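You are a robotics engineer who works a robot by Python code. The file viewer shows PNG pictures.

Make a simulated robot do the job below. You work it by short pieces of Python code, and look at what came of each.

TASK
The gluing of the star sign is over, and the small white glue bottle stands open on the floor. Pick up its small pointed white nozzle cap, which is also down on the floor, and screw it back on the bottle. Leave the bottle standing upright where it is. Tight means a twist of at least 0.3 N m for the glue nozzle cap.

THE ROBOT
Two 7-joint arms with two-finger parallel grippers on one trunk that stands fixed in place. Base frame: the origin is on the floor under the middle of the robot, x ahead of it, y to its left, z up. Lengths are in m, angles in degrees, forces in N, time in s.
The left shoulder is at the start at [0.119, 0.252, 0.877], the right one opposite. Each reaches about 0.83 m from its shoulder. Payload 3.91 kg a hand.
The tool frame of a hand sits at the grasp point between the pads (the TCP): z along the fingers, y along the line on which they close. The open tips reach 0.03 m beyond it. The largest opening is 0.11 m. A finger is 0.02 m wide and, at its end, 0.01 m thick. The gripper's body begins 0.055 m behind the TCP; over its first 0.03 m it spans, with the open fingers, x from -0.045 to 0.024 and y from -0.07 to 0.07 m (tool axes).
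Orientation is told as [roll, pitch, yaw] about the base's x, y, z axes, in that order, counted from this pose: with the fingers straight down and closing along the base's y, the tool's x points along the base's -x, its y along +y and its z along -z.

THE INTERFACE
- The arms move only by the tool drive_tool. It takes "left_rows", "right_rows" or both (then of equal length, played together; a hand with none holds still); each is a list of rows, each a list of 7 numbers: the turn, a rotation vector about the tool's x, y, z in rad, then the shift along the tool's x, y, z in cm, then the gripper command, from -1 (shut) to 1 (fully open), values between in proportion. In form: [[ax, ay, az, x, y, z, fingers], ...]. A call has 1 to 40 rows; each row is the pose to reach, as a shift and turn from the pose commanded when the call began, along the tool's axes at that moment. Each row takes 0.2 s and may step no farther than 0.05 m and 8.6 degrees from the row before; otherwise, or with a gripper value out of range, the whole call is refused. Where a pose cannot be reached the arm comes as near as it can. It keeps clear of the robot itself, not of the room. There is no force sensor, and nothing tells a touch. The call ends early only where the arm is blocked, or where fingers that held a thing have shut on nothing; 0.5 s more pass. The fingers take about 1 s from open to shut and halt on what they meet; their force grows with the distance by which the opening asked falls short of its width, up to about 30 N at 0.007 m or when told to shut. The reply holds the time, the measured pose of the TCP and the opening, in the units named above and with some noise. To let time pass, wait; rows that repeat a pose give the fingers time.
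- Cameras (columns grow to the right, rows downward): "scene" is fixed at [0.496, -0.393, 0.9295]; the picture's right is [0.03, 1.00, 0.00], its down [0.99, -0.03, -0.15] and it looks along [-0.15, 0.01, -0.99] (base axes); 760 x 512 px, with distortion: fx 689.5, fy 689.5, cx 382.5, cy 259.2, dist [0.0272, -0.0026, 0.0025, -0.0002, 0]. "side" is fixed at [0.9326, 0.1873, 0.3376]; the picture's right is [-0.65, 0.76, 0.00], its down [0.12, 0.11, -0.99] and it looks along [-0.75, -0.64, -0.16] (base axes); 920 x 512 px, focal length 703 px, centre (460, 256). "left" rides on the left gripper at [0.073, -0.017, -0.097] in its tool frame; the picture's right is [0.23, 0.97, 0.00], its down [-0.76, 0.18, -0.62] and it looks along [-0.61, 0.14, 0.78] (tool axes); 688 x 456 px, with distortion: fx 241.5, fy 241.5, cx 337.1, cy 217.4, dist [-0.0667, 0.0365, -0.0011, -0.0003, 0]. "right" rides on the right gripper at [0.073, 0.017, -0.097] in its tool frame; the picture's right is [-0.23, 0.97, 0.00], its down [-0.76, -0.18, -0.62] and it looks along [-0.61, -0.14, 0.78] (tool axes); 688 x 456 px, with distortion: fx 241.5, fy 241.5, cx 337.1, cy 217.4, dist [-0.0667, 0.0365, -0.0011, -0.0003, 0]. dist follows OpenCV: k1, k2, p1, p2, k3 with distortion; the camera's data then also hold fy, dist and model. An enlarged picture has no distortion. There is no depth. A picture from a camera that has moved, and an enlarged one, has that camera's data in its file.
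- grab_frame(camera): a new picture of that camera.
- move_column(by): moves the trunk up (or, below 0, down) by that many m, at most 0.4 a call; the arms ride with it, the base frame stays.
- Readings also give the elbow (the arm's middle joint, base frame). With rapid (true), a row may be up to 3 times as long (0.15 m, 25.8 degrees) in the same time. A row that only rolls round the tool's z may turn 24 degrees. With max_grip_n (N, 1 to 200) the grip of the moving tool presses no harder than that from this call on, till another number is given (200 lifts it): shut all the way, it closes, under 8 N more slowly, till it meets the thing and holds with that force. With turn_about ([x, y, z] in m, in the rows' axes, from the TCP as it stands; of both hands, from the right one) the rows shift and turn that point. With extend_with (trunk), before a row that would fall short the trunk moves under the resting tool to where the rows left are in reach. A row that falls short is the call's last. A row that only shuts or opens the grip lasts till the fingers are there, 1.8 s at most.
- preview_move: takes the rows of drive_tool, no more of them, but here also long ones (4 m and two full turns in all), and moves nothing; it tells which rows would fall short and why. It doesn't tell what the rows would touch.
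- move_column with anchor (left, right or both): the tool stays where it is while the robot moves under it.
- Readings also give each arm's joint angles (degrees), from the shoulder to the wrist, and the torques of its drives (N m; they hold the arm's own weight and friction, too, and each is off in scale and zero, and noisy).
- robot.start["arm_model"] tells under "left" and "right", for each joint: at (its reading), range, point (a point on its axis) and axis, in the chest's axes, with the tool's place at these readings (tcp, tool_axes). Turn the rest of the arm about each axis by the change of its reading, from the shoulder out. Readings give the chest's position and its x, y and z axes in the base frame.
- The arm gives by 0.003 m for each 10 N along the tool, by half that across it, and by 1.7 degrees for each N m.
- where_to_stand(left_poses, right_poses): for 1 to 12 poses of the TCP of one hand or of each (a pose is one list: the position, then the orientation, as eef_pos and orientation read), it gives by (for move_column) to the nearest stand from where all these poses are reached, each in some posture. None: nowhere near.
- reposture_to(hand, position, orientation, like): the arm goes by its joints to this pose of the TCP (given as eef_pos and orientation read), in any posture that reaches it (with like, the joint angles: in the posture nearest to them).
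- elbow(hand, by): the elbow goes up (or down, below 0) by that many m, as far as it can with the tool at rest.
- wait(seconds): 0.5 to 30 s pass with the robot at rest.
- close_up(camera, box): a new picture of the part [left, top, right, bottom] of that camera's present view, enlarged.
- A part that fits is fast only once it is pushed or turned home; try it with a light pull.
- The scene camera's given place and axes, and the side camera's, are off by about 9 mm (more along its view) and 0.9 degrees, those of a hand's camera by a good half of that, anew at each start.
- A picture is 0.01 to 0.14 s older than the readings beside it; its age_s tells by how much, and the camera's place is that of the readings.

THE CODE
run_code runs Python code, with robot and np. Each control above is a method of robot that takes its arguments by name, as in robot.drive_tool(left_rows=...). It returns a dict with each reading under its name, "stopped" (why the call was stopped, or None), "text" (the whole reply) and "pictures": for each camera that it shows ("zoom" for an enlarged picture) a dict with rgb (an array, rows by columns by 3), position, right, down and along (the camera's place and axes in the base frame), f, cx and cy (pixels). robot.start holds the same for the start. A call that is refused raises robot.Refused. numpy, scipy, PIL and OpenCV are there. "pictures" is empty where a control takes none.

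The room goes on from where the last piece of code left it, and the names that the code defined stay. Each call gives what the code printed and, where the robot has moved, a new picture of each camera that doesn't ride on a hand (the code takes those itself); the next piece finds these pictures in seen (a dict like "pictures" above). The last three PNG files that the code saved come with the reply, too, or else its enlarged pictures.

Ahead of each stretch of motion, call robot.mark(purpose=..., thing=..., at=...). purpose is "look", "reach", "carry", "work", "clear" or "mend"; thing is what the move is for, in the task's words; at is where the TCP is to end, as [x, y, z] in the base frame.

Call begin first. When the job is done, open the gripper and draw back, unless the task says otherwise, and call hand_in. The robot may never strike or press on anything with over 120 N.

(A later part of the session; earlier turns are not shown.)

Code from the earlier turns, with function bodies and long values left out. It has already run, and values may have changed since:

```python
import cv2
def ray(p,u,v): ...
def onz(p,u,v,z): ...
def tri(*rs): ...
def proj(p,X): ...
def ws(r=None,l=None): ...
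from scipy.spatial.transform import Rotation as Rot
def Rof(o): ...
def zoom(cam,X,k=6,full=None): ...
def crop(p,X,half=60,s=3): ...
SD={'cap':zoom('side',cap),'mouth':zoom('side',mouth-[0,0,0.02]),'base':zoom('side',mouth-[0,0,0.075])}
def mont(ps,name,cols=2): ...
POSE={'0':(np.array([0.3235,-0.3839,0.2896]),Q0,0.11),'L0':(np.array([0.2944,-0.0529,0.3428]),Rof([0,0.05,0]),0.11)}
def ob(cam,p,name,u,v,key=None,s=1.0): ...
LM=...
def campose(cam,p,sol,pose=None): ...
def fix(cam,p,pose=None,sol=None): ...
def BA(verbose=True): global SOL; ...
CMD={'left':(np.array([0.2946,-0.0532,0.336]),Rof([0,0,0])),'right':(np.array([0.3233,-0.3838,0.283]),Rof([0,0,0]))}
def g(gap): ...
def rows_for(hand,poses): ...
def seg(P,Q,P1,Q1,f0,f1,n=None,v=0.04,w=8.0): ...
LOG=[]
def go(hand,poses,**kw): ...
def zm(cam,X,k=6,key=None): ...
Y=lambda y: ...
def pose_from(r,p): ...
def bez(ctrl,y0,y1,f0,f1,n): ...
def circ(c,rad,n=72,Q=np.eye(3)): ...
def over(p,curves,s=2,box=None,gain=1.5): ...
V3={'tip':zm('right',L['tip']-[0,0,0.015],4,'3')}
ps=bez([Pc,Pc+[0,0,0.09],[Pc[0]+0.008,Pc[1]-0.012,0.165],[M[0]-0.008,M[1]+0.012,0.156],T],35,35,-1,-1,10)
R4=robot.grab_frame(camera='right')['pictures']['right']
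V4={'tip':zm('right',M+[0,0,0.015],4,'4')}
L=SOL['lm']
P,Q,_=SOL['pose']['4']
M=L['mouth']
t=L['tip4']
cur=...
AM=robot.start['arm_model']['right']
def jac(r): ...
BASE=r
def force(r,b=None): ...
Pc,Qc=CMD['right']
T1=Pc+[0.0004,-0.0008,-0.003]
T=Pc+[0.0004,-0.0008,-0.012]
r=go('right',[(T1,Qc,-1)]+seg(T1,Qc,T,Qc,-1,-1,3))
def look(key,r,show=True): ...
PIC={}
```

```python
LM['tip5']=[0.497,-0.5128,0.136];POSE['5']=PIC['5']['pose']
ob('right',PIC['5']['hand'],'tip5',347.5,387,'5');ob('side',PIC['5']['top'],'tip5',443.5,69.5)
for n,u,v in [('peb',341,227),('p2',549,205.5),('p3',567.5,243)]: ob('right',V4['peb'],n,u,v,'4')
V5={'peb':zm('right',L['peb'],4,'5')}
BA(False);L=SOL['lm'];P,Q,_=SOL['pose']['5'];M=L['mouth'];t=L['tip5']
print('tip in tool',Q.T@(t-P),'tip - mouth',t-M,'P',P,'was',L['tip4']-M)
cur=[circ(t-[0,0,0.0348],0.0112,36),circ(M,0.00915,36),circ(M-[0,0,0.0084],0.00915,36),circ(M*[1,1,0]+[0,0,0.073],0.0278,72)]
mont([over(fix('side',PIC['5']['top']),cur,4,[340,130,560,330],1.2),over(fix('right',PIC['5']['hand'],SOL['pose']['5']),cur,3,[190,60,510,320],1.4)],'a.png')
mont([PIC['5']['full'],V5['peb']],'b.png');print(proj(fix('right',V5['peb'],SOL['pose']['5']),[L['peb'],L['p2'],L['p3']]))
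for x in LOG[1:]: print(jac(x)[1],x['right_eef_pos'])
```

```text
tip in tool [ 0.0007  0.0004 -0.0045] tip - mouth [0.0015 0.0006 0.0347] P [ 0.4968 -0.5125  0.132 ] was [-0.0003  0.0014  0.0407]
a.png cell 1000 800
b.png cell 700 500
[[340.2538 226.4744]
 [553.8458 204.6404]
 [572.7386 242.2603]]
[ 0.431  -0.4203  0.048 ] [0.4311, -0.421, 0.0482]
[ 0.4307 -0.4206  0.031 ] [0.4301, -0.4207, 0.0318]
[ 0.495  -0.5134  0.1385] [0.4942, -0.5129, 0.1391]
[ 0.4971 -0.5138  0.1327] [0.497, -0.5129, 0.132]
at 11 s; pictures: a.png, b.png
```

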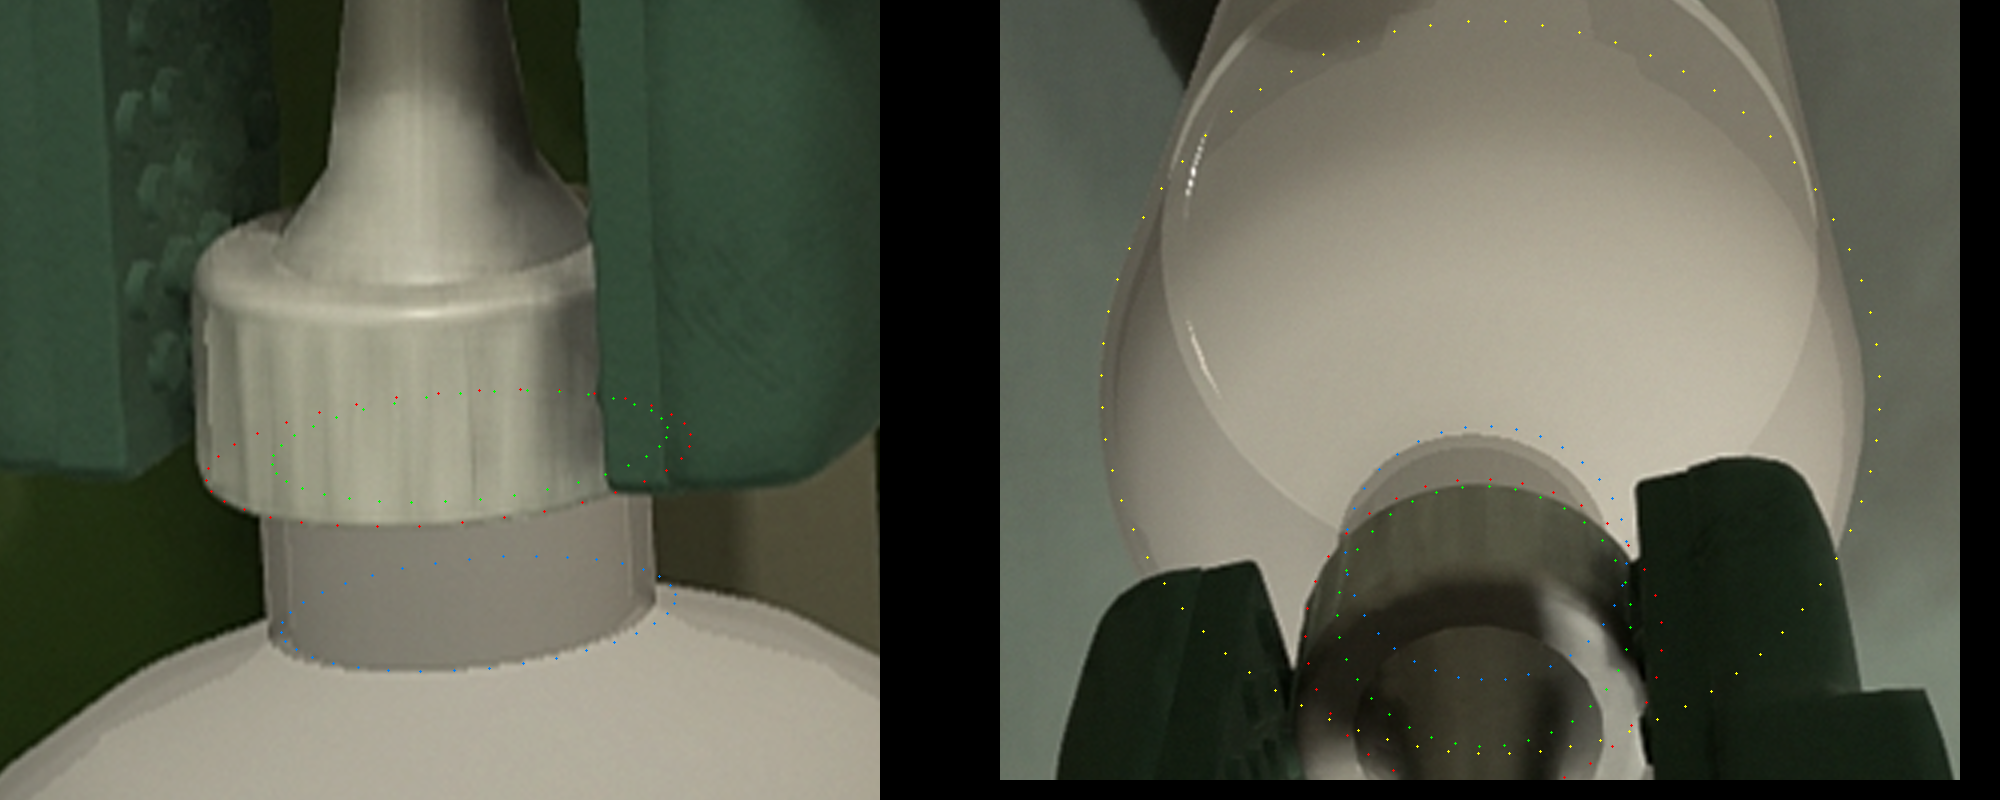

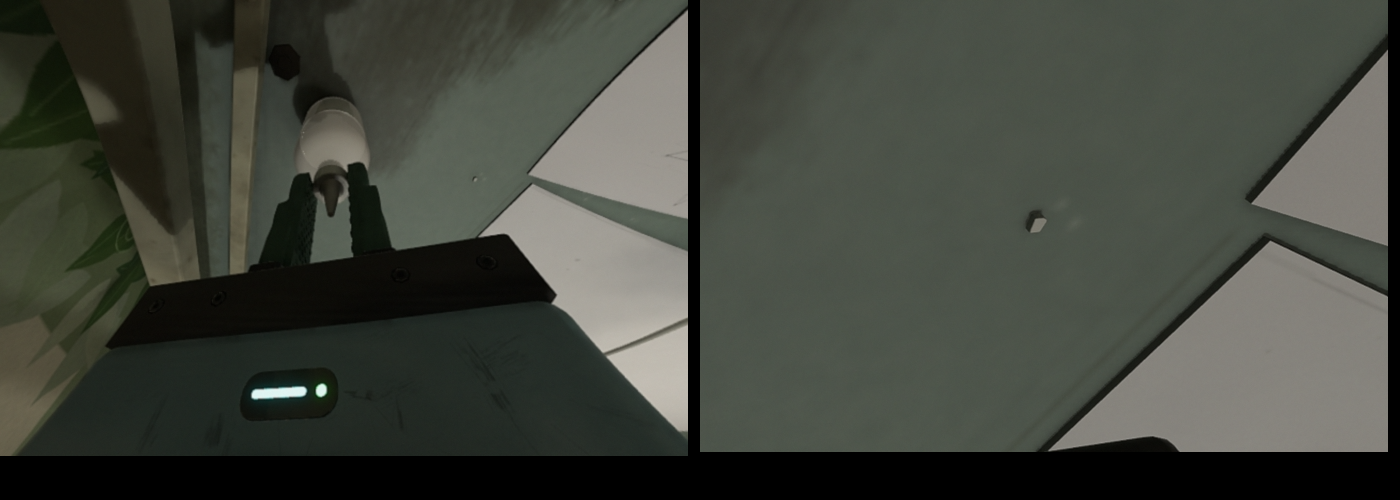

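```python
BA()
def warp_to(p,ref):
    s=ref['f']/p['f'];A_=np.array([[s,0,ref['cx']-s*p['cx']],[0,s,ref['cy']-s*p['cy']]])
    return cv2.warpAffine(p['rgb'],A_,ref['rgb'].shape[1::-1],flags=cv2.INTER_CUBIC)
for p in (SD['mouth'],SD['f4'],PIC['5']['top'],V4['tip'],PIC['5']['hand']): print(p['f'],p['cx'],p['cy'])
def ana(a,b,box,s=3,gain=1.4):
    a=cv2.cvtColor(a,cv2.COLOR_RGB2GRAY);b=cv2.cvtColor(b,cv2.COLOR_RGB2GRAY)
    return over({'rgb':np.dstack([a,b,b])},[],s,box,gain)
ref=PIC['5']['top']
mont([ana(warp_to(SD['f4'],ref),ref['rgb'],[300,150,620,450]),ana(warp_to(V4['tip'],PIC['5']['hand']),PIC['5']['hand']['rgb'],[200,150,500,450])],'a.png')
ref=PIC['5']['base']
mont([ana(warp_to(SD['base'],ref),ref['rgb'],[250,100,680,480],2)],'b.png',1)
```

```text
cost 20.457348812068933 n 62
{'scene': array([-0.0063, -0.0082, -0.0139, -0.0024,  0.0054,  0.0048]), 'side': array([-0.0002, -0.0065, -0.0026, -0.0079,  0.0068, -0.0013]), 'right': array([ 0.003 ,  0.0018, -0.0051, -0.0007,  0.004 , -0.0082])}
{'tip': array([ 0.4295, -0.4203,  0.0349]), 'mouth': array([ 0.4944, -0.5131,  0.1018]), 'p1': array([ 0.3039, -0.3134,  0.0027]), 'p2': array([ 0.4577, -0.2966,  0.0027]), 'p3': array([ 0.4643, -0.2814,  0.0027]), 'peb': array([ 0.4859, -0.3466,  0.0028]), 'peb2': array([ 0.332 , -0.3582,  0.0028]), 'tip4': array([ 0.4942, -0.5118,  0.1425]), 'tip5': array([ 0.4959, -0.5125,  0.1365])}
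{'0': array([-0.0001,  0.    , -0.0001, -0.0004,  0.0002, -0.0002]), 'L0': array([ 0.0001, -0.0002, -0.0003,  0.    , -0.    , -0.    ]), '1': array([ 0.0002, -0.    ,  0.0007, -0.0001, -0.0002,  0.0002]), '2': array([-0.0001, -0.    , -0.    ,  0.0002,  0.0005,  0.0002]), '3': array([-0.0001, -0.    , -0.0001,  0.    , -0.    ,  0.    ]), '4': array([ 0.0002,  0.0002,  0.0004,  0.0004, -0.    , -0.0001]), '5': array([-0.0001,  0.0001, -0.0001, -0.    , -0.    , -0.    ])}
[0.0097 0.0007 0.0296]
right F-+ 0 [-0.4085 -2.0067]
4201.9 1738.4 -374.3
4229.3 1761.8 -252.1
4229.3 1755.8 -294.2
945.2 372.3 339.0
800.8 367.9 396.6
a.png cell 1000 900
b.png cell 900 800
at 11 s; pictures: a.png, b.png
```

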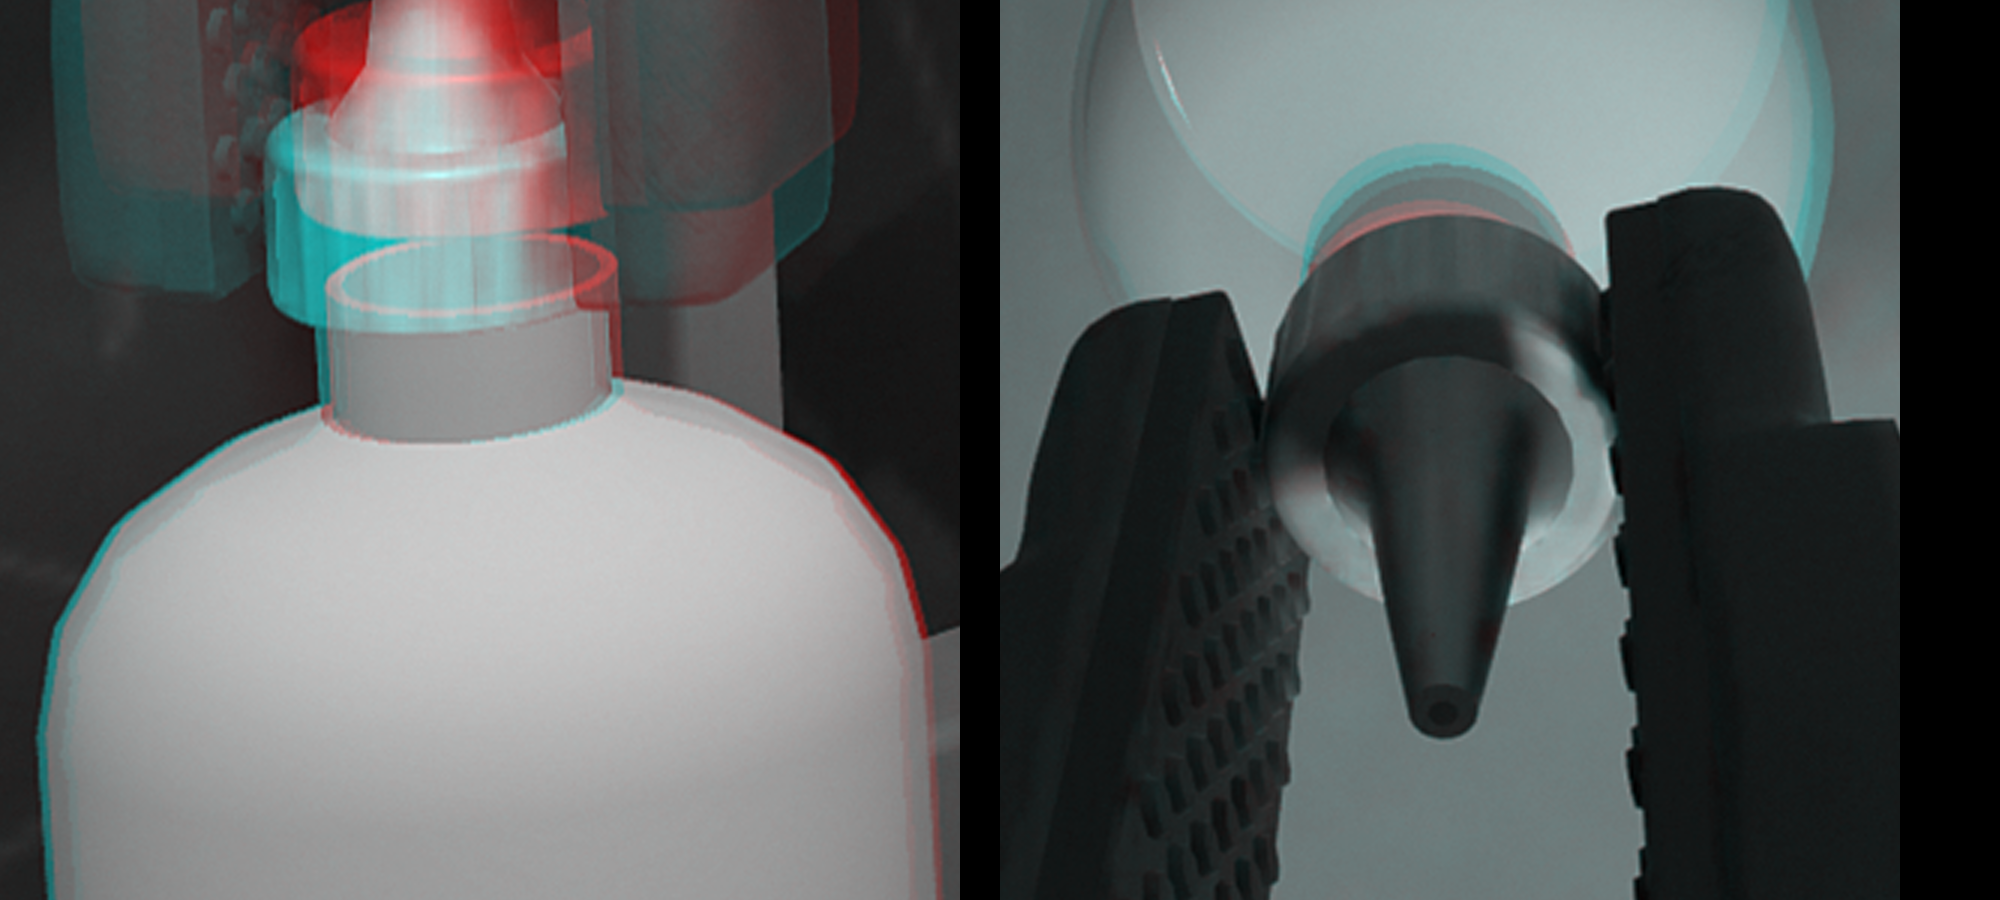

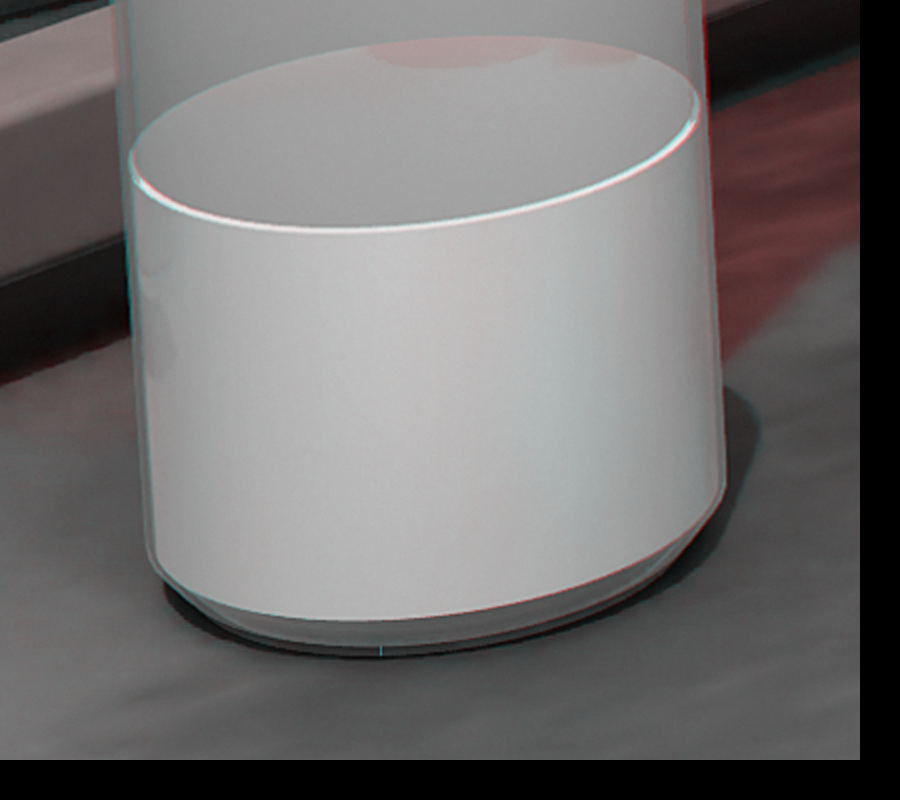

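```python
Pc,Qc=CMD['right']
T=Pc+[-0.0005,-0.0005,0.007]
robot.mark(purpose='mend',thing='glue nozzle cap',at=T.tolist())
r=go('right',seg(Pc,Qc,T,Qc,-1,-1,2));force(r)
look('6',r)
print(jac(r)[0])
```

```text
time: 12.0
right_eef_pos: [0.4952, -0.513, 0.1361]
right_orientation: [0.2, 0.0, 35.2]
right_finger_gap: 0.0221
right_joint angles: [59.3, 36.0, -15.3, 53.5, 42.6, -64.3, -46.6]
right_joint torques: [9.65, 10.61, 3.96, 3.53, -0.02, -0.12, -0.01]
right_elbow: [0.24, -0.443, 0.4798]
right joints allow a turn about the tool's z of: [270.0, -130.0]
trunk travel left (down, up): [0.0, 0.514]
chest position: [0.1419, -0.0005, 0.7567] 
stopped: None
fk [ 0.4968 -0.5141  0.136 ] push by hand Fx,Fy,Fz,Mz [-0.97  0.03  0.71 -0.1 ] dtau [-0.74  0.47  0.31 -0.31  0.14 -0.14  0.06]
from cam [ 0.4948 -0.513   0.1359] [ 0.1429  0.0009 35.3408] reading [ 0.4952 -0.513   0.1361] [0.2, 0.0, 35.2]
a.png cell 900 1000
[[ 0.606  -0.0532  0.149   0.3123  0.0339  0.1863  0.    ]
 [ 0.0001 -0.6628 -0.1706  0.2058  0.1679 -0.0376 -0.    ]
 [ 0.3414  0.2562  0.1576  0.1905  0.0001 -0.0004 -0.    ]
 [ 0.     -0.9791  0.1646  0.143   0.8824 -0.1981 -0.0017]
 [-1.     -0.0001 -0.5878 -0.7803 -0.1779 -0.9802  0.0011]
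 [ 0.0001 -0.2035 -0.7921  0.6088 -0.4353 -0.0007 -1.    ]]
at 12 s; pictures: scene, side, a.png
```

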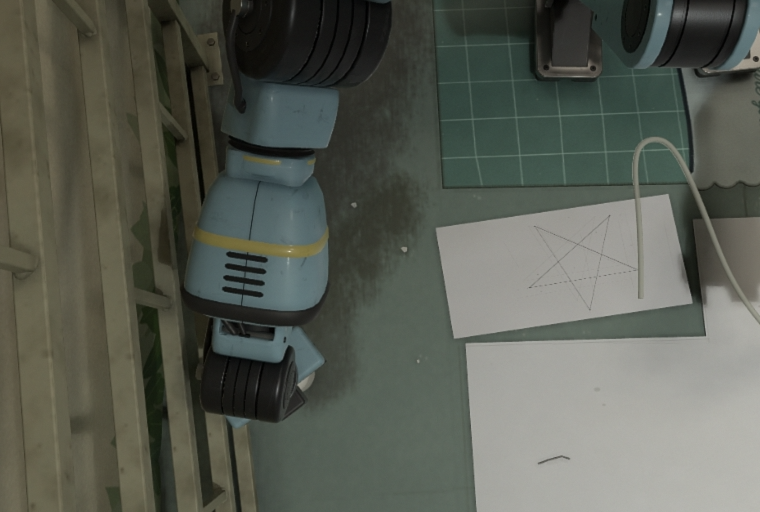

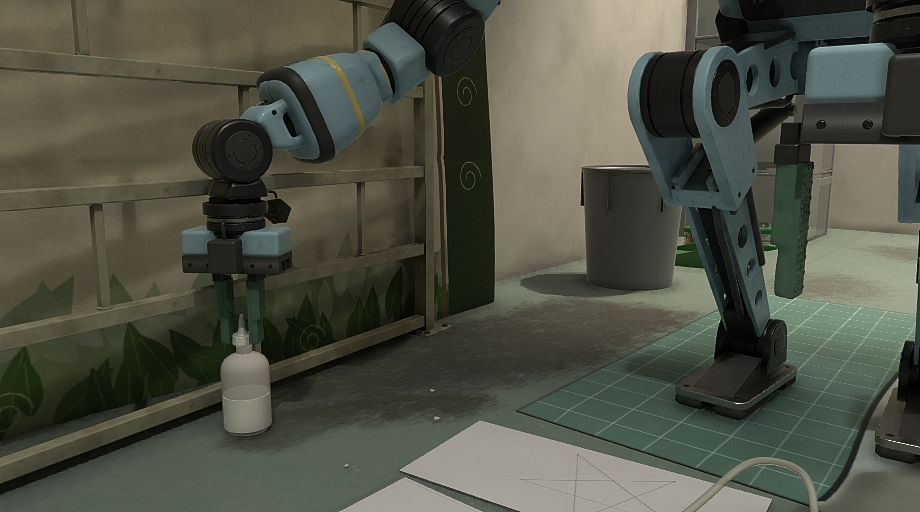

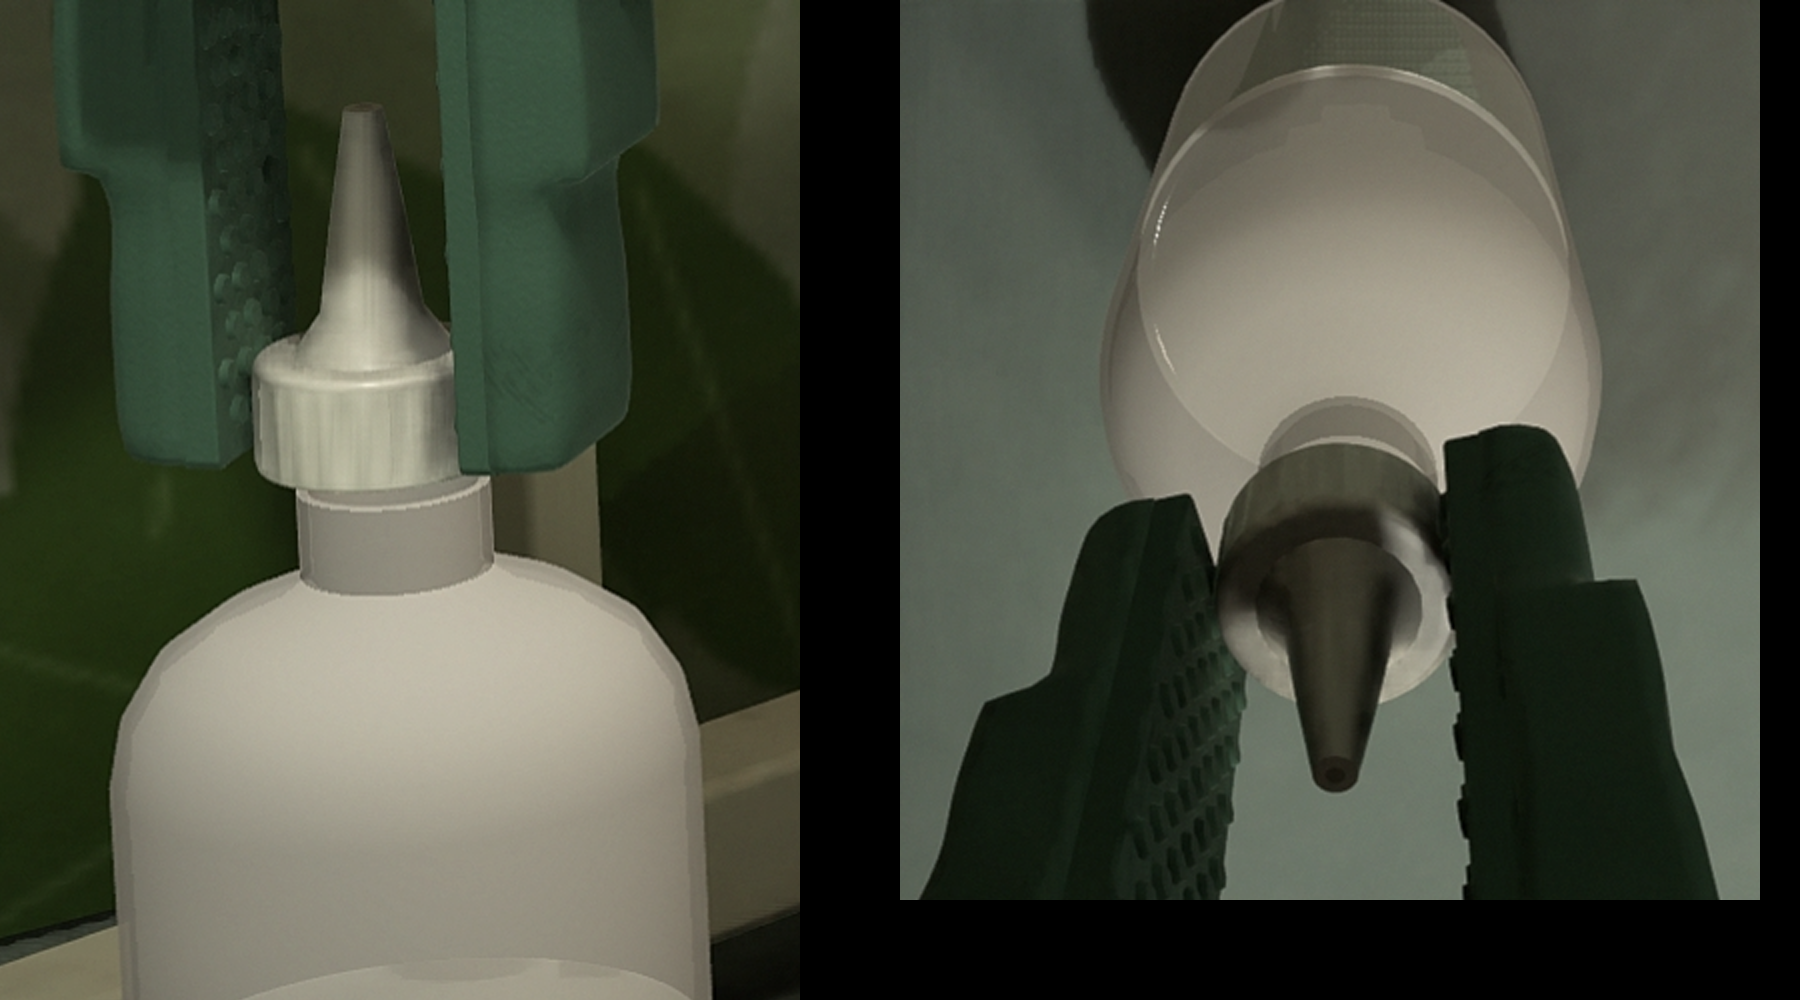

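```python
from scipy.ndimage import map_coordinates,gaussian_filter
TIP_T=np.array([0.0,0.0002,-0.0037])
def capoff(key,tip_uv,show=True):
    # hand position from the tip in the side view + floor landmarks in the hand view
    pose=PIC[key]['pose'];Q=pose[1]
    o,d=ray(fix('side',PIC[key]['top']),*tip_uv)
    return o,d,Q
POSE['6']=PIC['6']['pose'];V6={'peb':zm('right',L['peb']+[-0.01,0.03,0],4,'6')}
o,d,Q=capoff('6',(260+363/2,107.5/2))
ims=[]
for s in (-0.001,0,0.001):
    t=o+d*((M-o)[:2]@d[:2]/(d[:2]@d[:2])+s);P=t-Q@TIP_T
    print(s,'tip-mouth',t-M)
    cur=[circ(P+Q@(TIP_T+[0,0,0.0348]),0.0112,36),circ(M,0.00915,36),circ(M-[0,0,0.0084],0.00915,36),circ(M*[1,1,0]+[0,0,0.073],0.0278,72)]
    ims.append(over(fix('right',PIC['6']['hand'],(P,Q)),cur,4,[275,170,425,300],1.4))
    print(proj(fix('right',V6['peb'],(P,Q)),[L['peb'],L['p2'],L['p3']]))
ims.append(over(fix('side',PIC['6']['top']),cur,4,[370,180,520,310],1.2))
mont(ims,'a.png',2);mont([V6['peb']],'b.png',1)
```

```text
-0.001 tip-mouth [0.0015 0.0002 0.0377]
[[244.3801 217.2185]
 [454.9628 195.9226]
 [473.6493 233.1407]]
0 tip-mouth [ 0.001  -0.0006  0.0375]
[[245.7192 220.0737]
 [456.0784 198.8478]
 [474.7128 235.9428]]
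0.001 tip-mouth [ 0.0005 -0.0014  0.0372]
[[247.0552 222.9224]
 [457.1914 201.7663]
 [475.7739 238.7386]]
a.png cell 600 600
b.png cell 700 500
at 12 s; pictures: a.png, b.png
```

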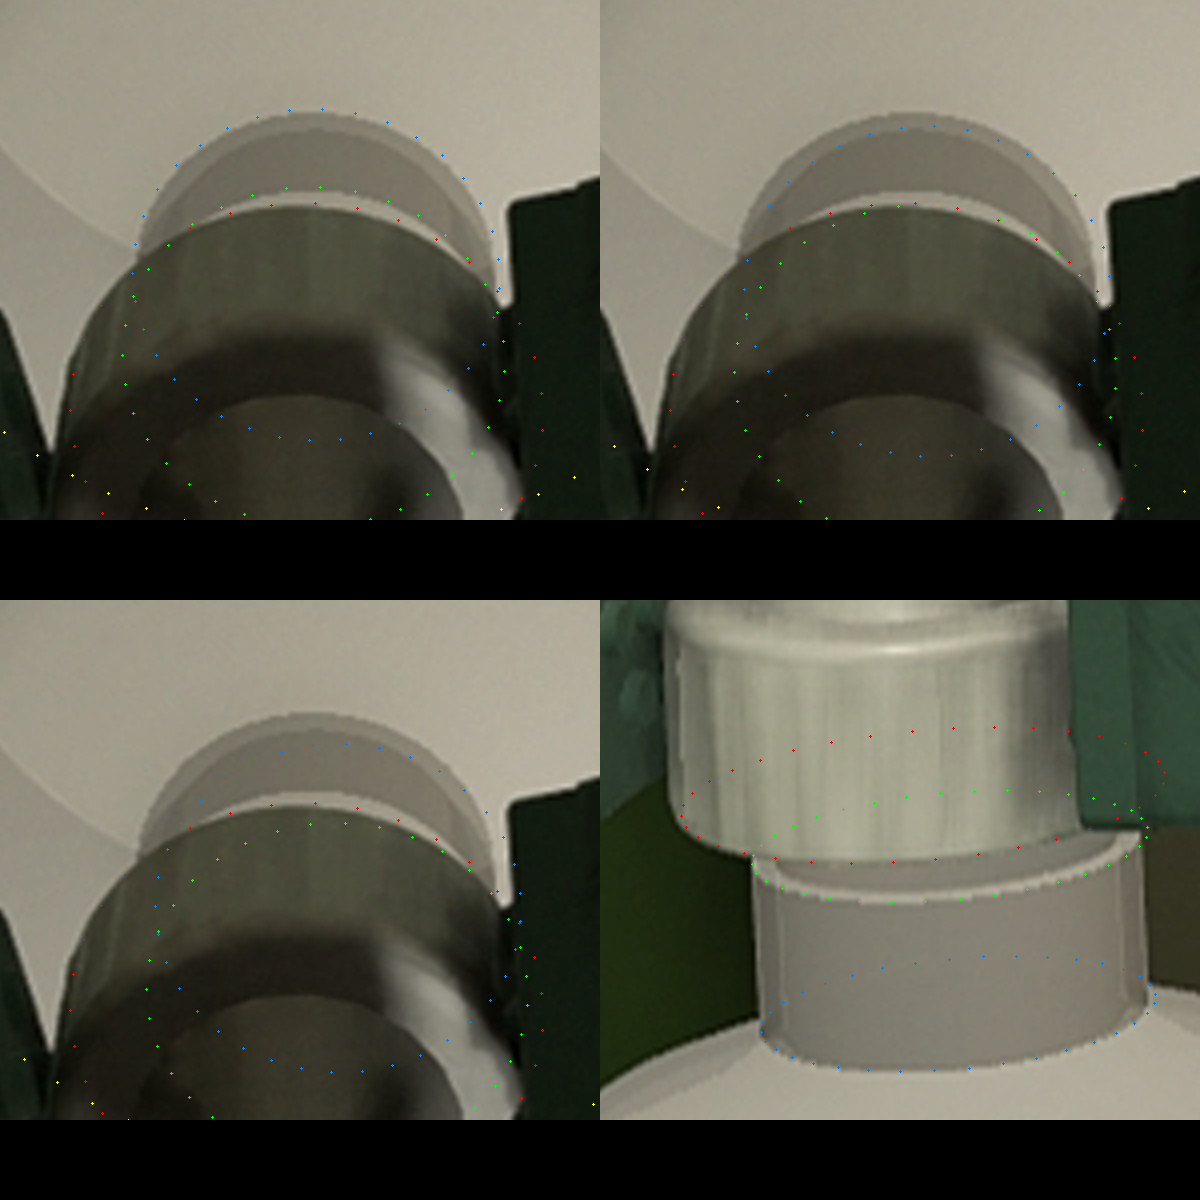

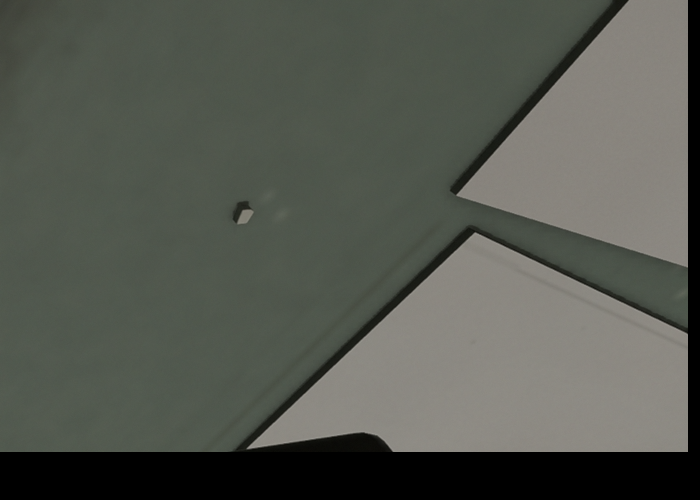

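```python
Pc,Qc=CMD['right']
T1=np.array([0.4933,-0.5142,0.1355]);T=np.array([0.4933,-0.5142,0.1305])
robot.mark(purpose='carry',thing='glue nozzle cap',at=T.tolist())
r=go('right',[(T1,Qc,-1)]+seg(T1,Qc,T,Qc,-1,-1,3))
BASE={'right_joint torques':np.mean([PIC['6']['r']['right_joint torques'],LOG[3]['right_joint torques']],0)}
force(r)
look('7',r)
```

```text
time: 13.2
right_eef_pos: [0.4944, -0.5131, 0.1316]
right_orientation: [0.2, 0.1, 35.2]
right_finger_gap: 0.0221
right_joint angles: [59.6, 35.6, -15.4, 52.1, 42.7, -63.5, -47.4]
right_joint torques: [9.57, 10.47, 3.71, 3.98, -0.11, 0.04, 0.06]
right_elbow: [0.2411, -0.4382, 0.4791]
right joints allow a turn about the tool's z of: [270.0, -130.0]
trunk travel left (down, up): [0.0, 0.514]
chest position: [0.1419, -0.0006, 0.7567] 
stopped: None
fk [ 0.495  -0.5145  0.131 ] push by hand Fx,Fy,Fz,Mz [ 0.32 -0.1  -0.49 -0.07] dtau [-0.45  0.1  -0.09  0.3  -0.02  0.09  0.1 ]
from cam [ 0.4935 -0.5133  0.1301] [ 0.2163  0.0384 35.2377] reading [ 0.4944 -0.5131  0.1316] [0.2, 0.1, 35.2]
a.png cell 900 1000
at 13 s; pictures: scene, side, a.png
```

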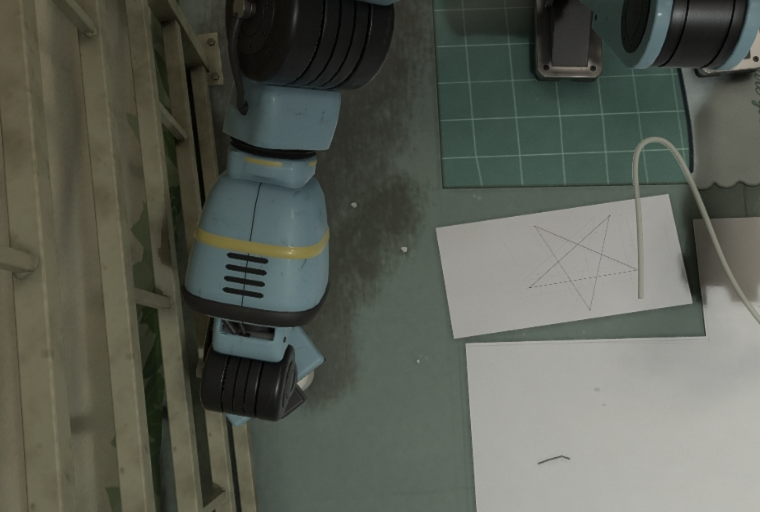

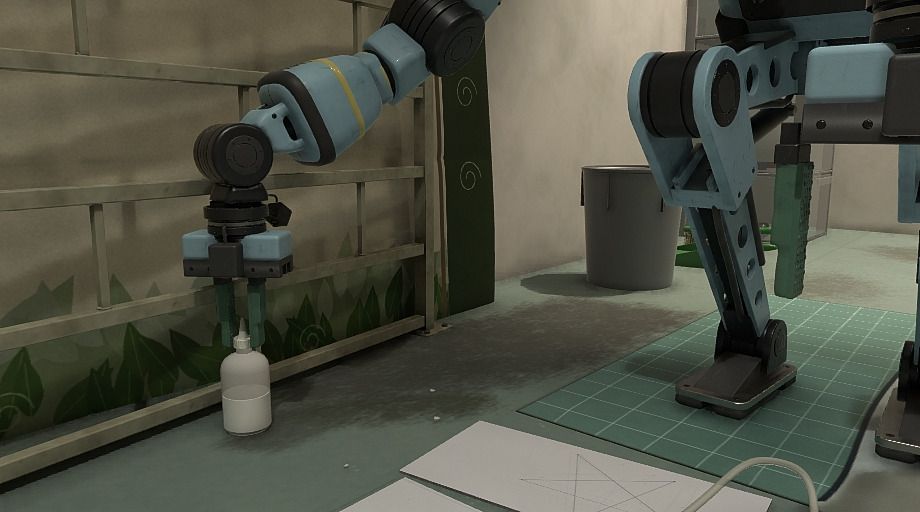

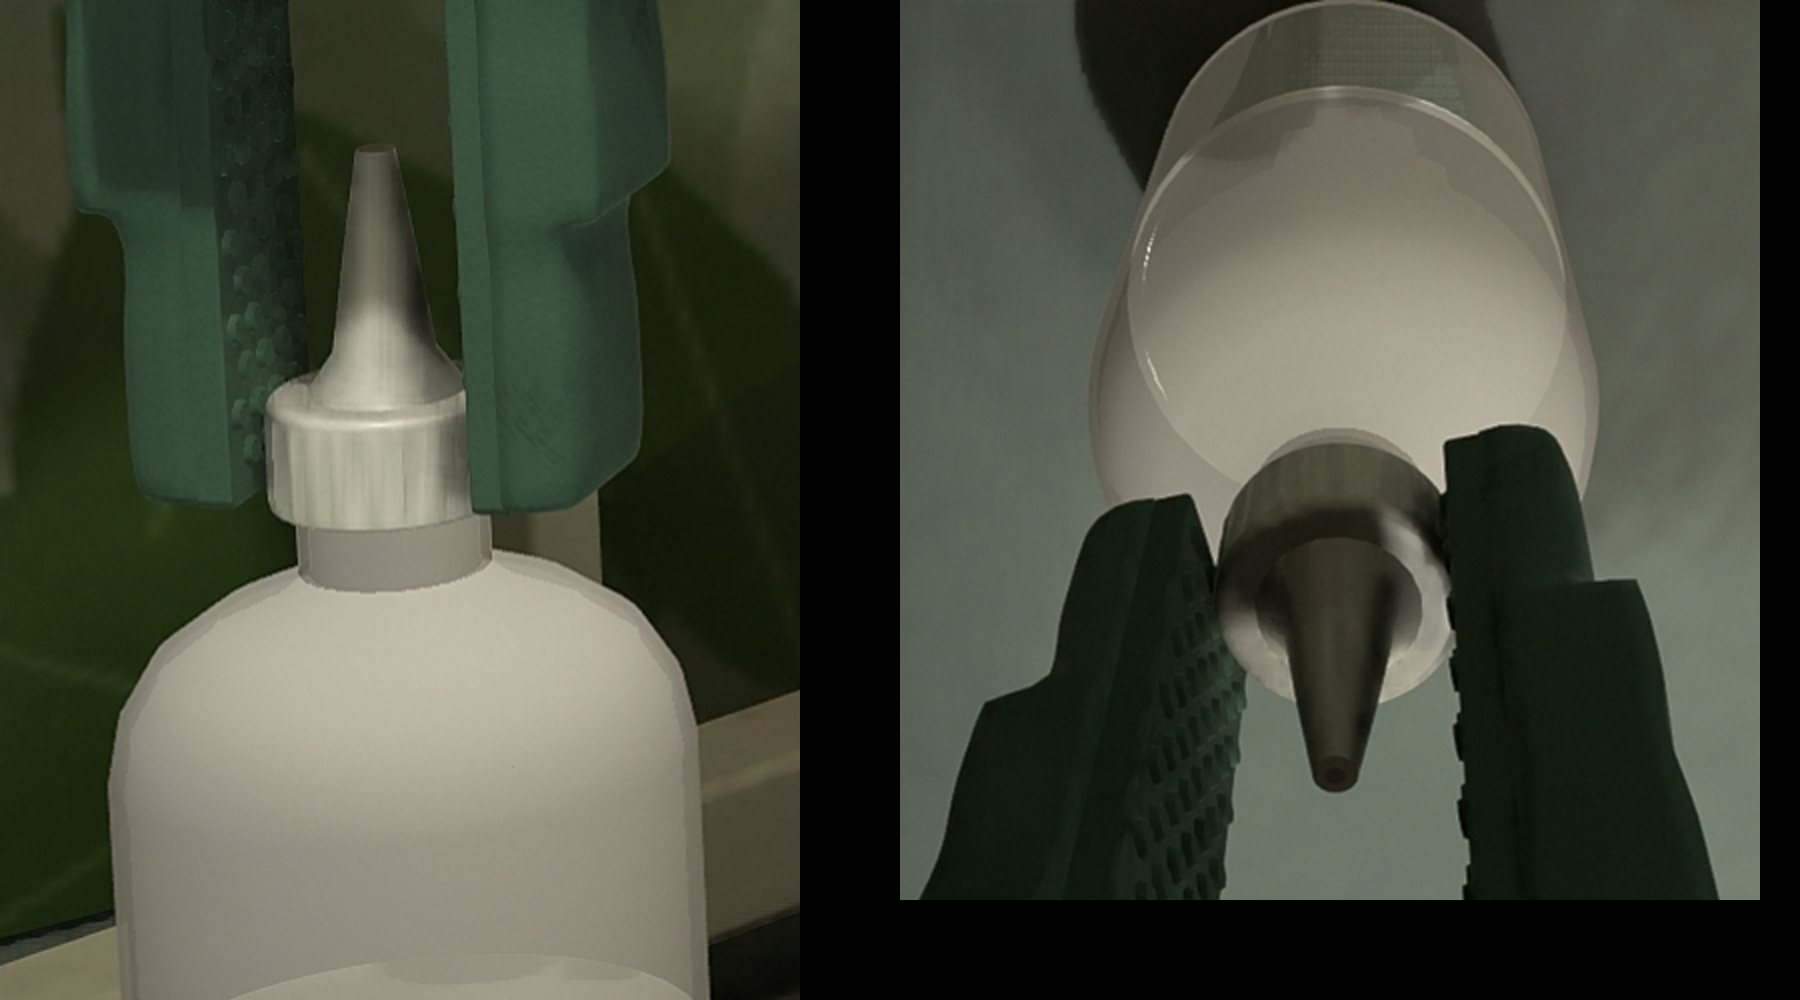

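```python
BASE={'right_joint torques':np.mean([PIC['6']['r']['right_joint torques'],LOG[3]['right_joint torques'],PIC['7']['r']['right_joint torques']],0)}
Pc,Qc=CMD['right']
T=np.array([0.4933,-0.5137,0.125])
robot.mark(purpose='carry',thing='glue nozzle cap',at=T.tolist())
r=go('right',seg(Pc,Qc,T,Qc,-1,-1,3));force(r)
look('8',r)
mont([ana(PIC['6']['top']['rgb'],PIC['8']['top']['rgb'],[280,150,640,500],2),ana(PIC['6']['base']['rgb'],PIC['8']['base']['rgb'],[280,100,640,450],2)],'b.png')
```

```text
time: 14.1
right_eef_pos: [0.4947, -0.5139, 0.1307]
right_orientation: [0.3, 0.2, 35.2]
right_finger_gap: 0.0221
right_joint angles: [60.2, 35.3, -15.6, 51.0, 42.6, -63.3, -47.8]
right_joint torques: [6.71, 7.37, 2.45, 2.71, 0.2, 0.52, 0.03]
right_elbow: [0.2456, -0.439, 0.4762]
right joints allow a turn about the tool's z of: [270.0, -130.0]
trunk travel left (down, up): [0.0, 0.514]
chest position: [0.1415, -0.0001, 0.7568] 
stopped: None
fk [ 0.4957 -0.5147  0.1297] push by hand Fx,Fy,Fz,Mz [  2.6    0.51 -11.7   -0.05] dtau [-3.16 -3.04 -1.32 -1.07  0.3   0.54  0.04]
from cam [ 0.4942 -0.5141  0.1296] [ 0.1762  0.0672 35.2886] reading [ 0.4947 -0.5139  0.1307] [0.3, 0.2, 35.2]
a.png cell 900 1000
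b.png cell 800 700
at 14 s; pictures: scene, side, a.png, b.png
```

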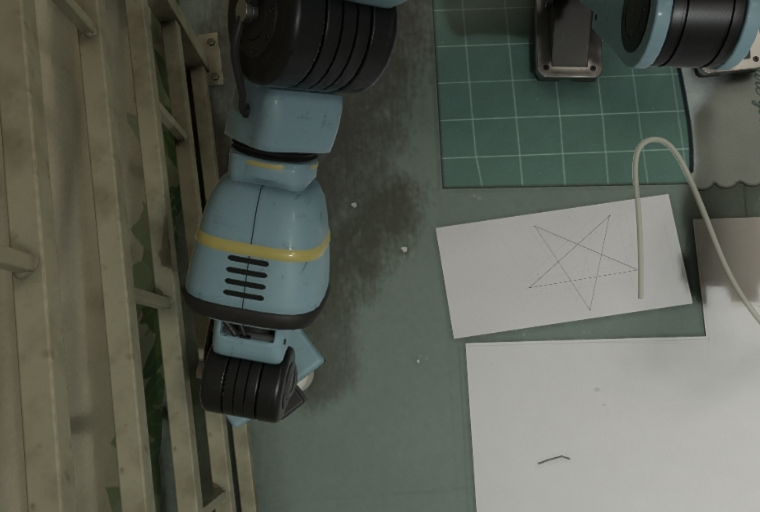

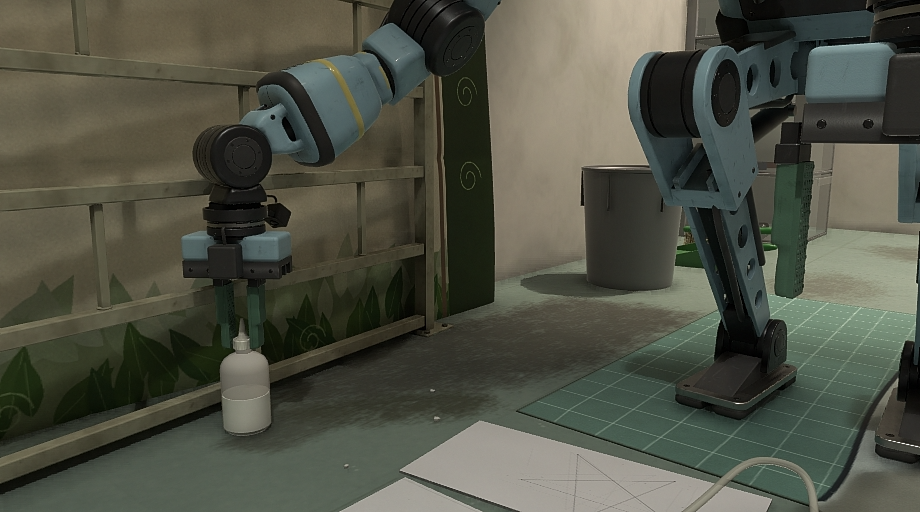

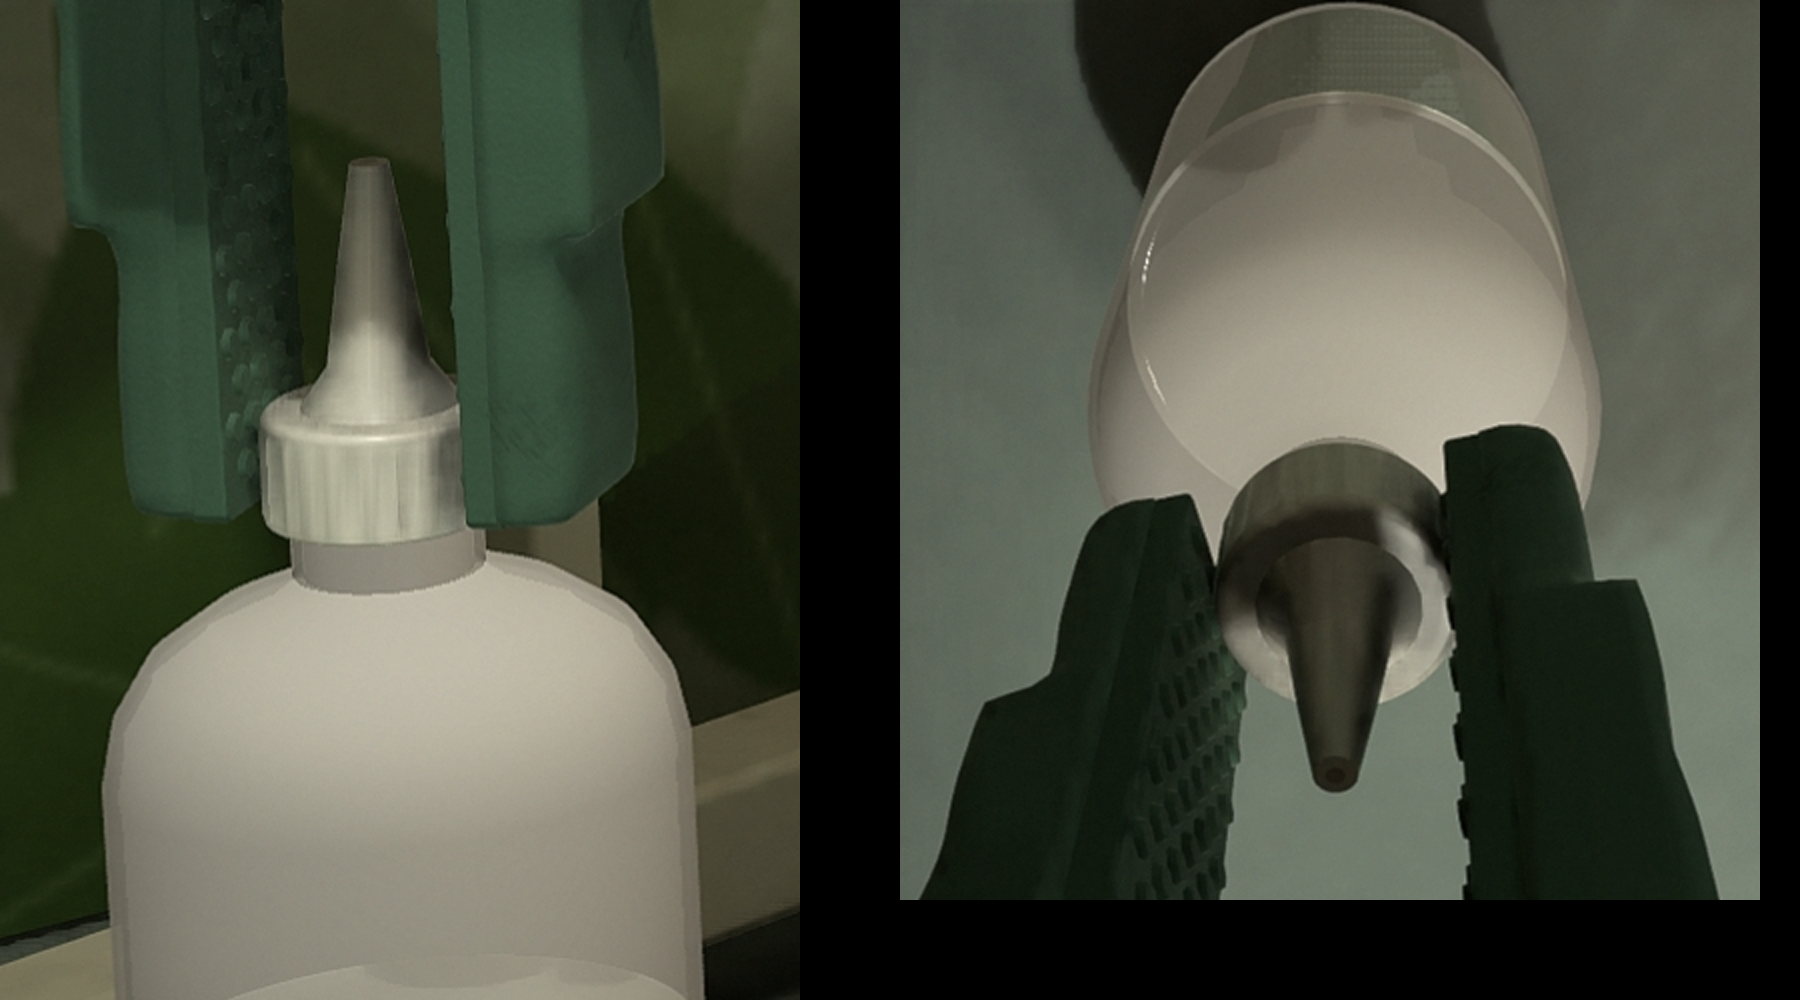

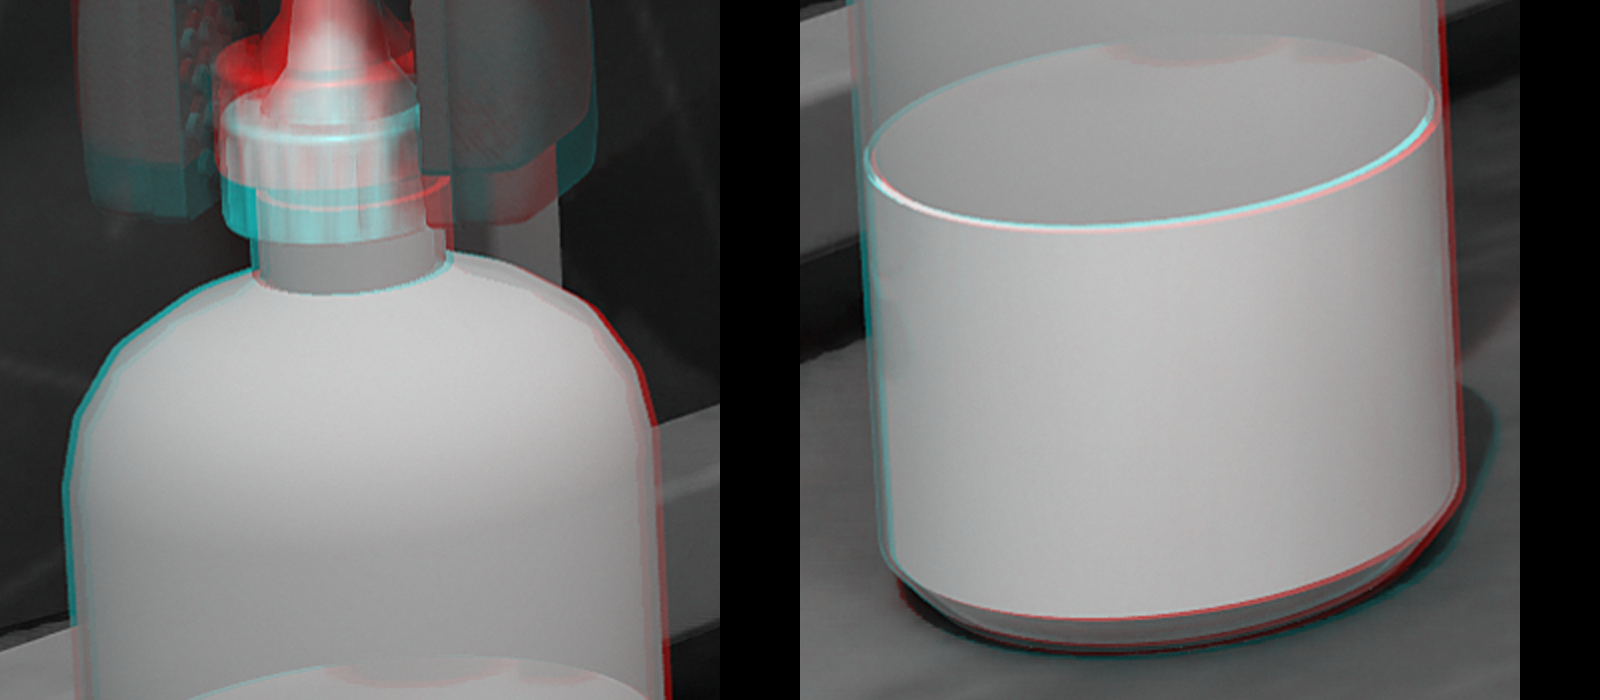

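```python
def twist(P0_,P1_,y0,y1,n,f=-1,f1=None):
    f1=f if f1 is None else f1
    return [(np.array(P0_)+(np.array(P1_)-P0_)*t,Y(y0+(y1-y0)*t),f+(f1-f)*t) for t in np.arange(1,n+1)/n]
Pc,Qc=CMD['right']
T=Pc+[-0.0003,0,-0.0017]
ps=twist(Pc,T,35,-170,25)
robot.mark(purpose='work',thing='glue nozzle cap',at=T.tolist())
r=go('right',ps);force(r)
look('9',r)
mont([ana(PIC['8']['top']['rgb'],PIC['9']['top']['rgb'],[280,50,640,500],2),ana(PIC['8']['base']['rgb'],PIC['9']['base']['rgb'],[280,100,640,450],2)],'b.png')
```

```text
time: 19.5
right_eef_pos: [0.4943, -0.5145, 0.1275]
right_orientation: [0.4, -0.1, -170.1]
right_finger_gap: 0.0221
right_joint angles: [62.9, 14.5, 30.6, 51.3, 4.0, -71.6, 135.5]
right_joint torques: [8.63, 5.31, 0.41, 3.91, 0.24, 0.22, 0.04]
right_elbow: [0.2628, -0.3493, 0.4406]
right joints allow a turn about the tool's z of: [60.0, -340.0]
trunk travel left (down, up): [0.0, 0.514]
chest position: [0.1416, -0.0003, 0.7567] 
stopped: None
fk [ 0.4958 -0.5153  0.1284] push by hand Fx,Fy,Fz,Mz [ 3.39  3.34 -5.23  0.18] dtau [-1.24 -5.1  -3.36  0.13  0.34  0.24  0.05]
from cam [ 0.4934 -0.5143  0.1265] [   0.3936   -0.1537 -169.925 ] reading [ 0.4943 -0.5145  0.1275] [0.4, -0.1, -170.1]
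a.png cell 900 1000
b.png cell 800 900
at 19 s; pictures: scene, side, a.png, b.png
```

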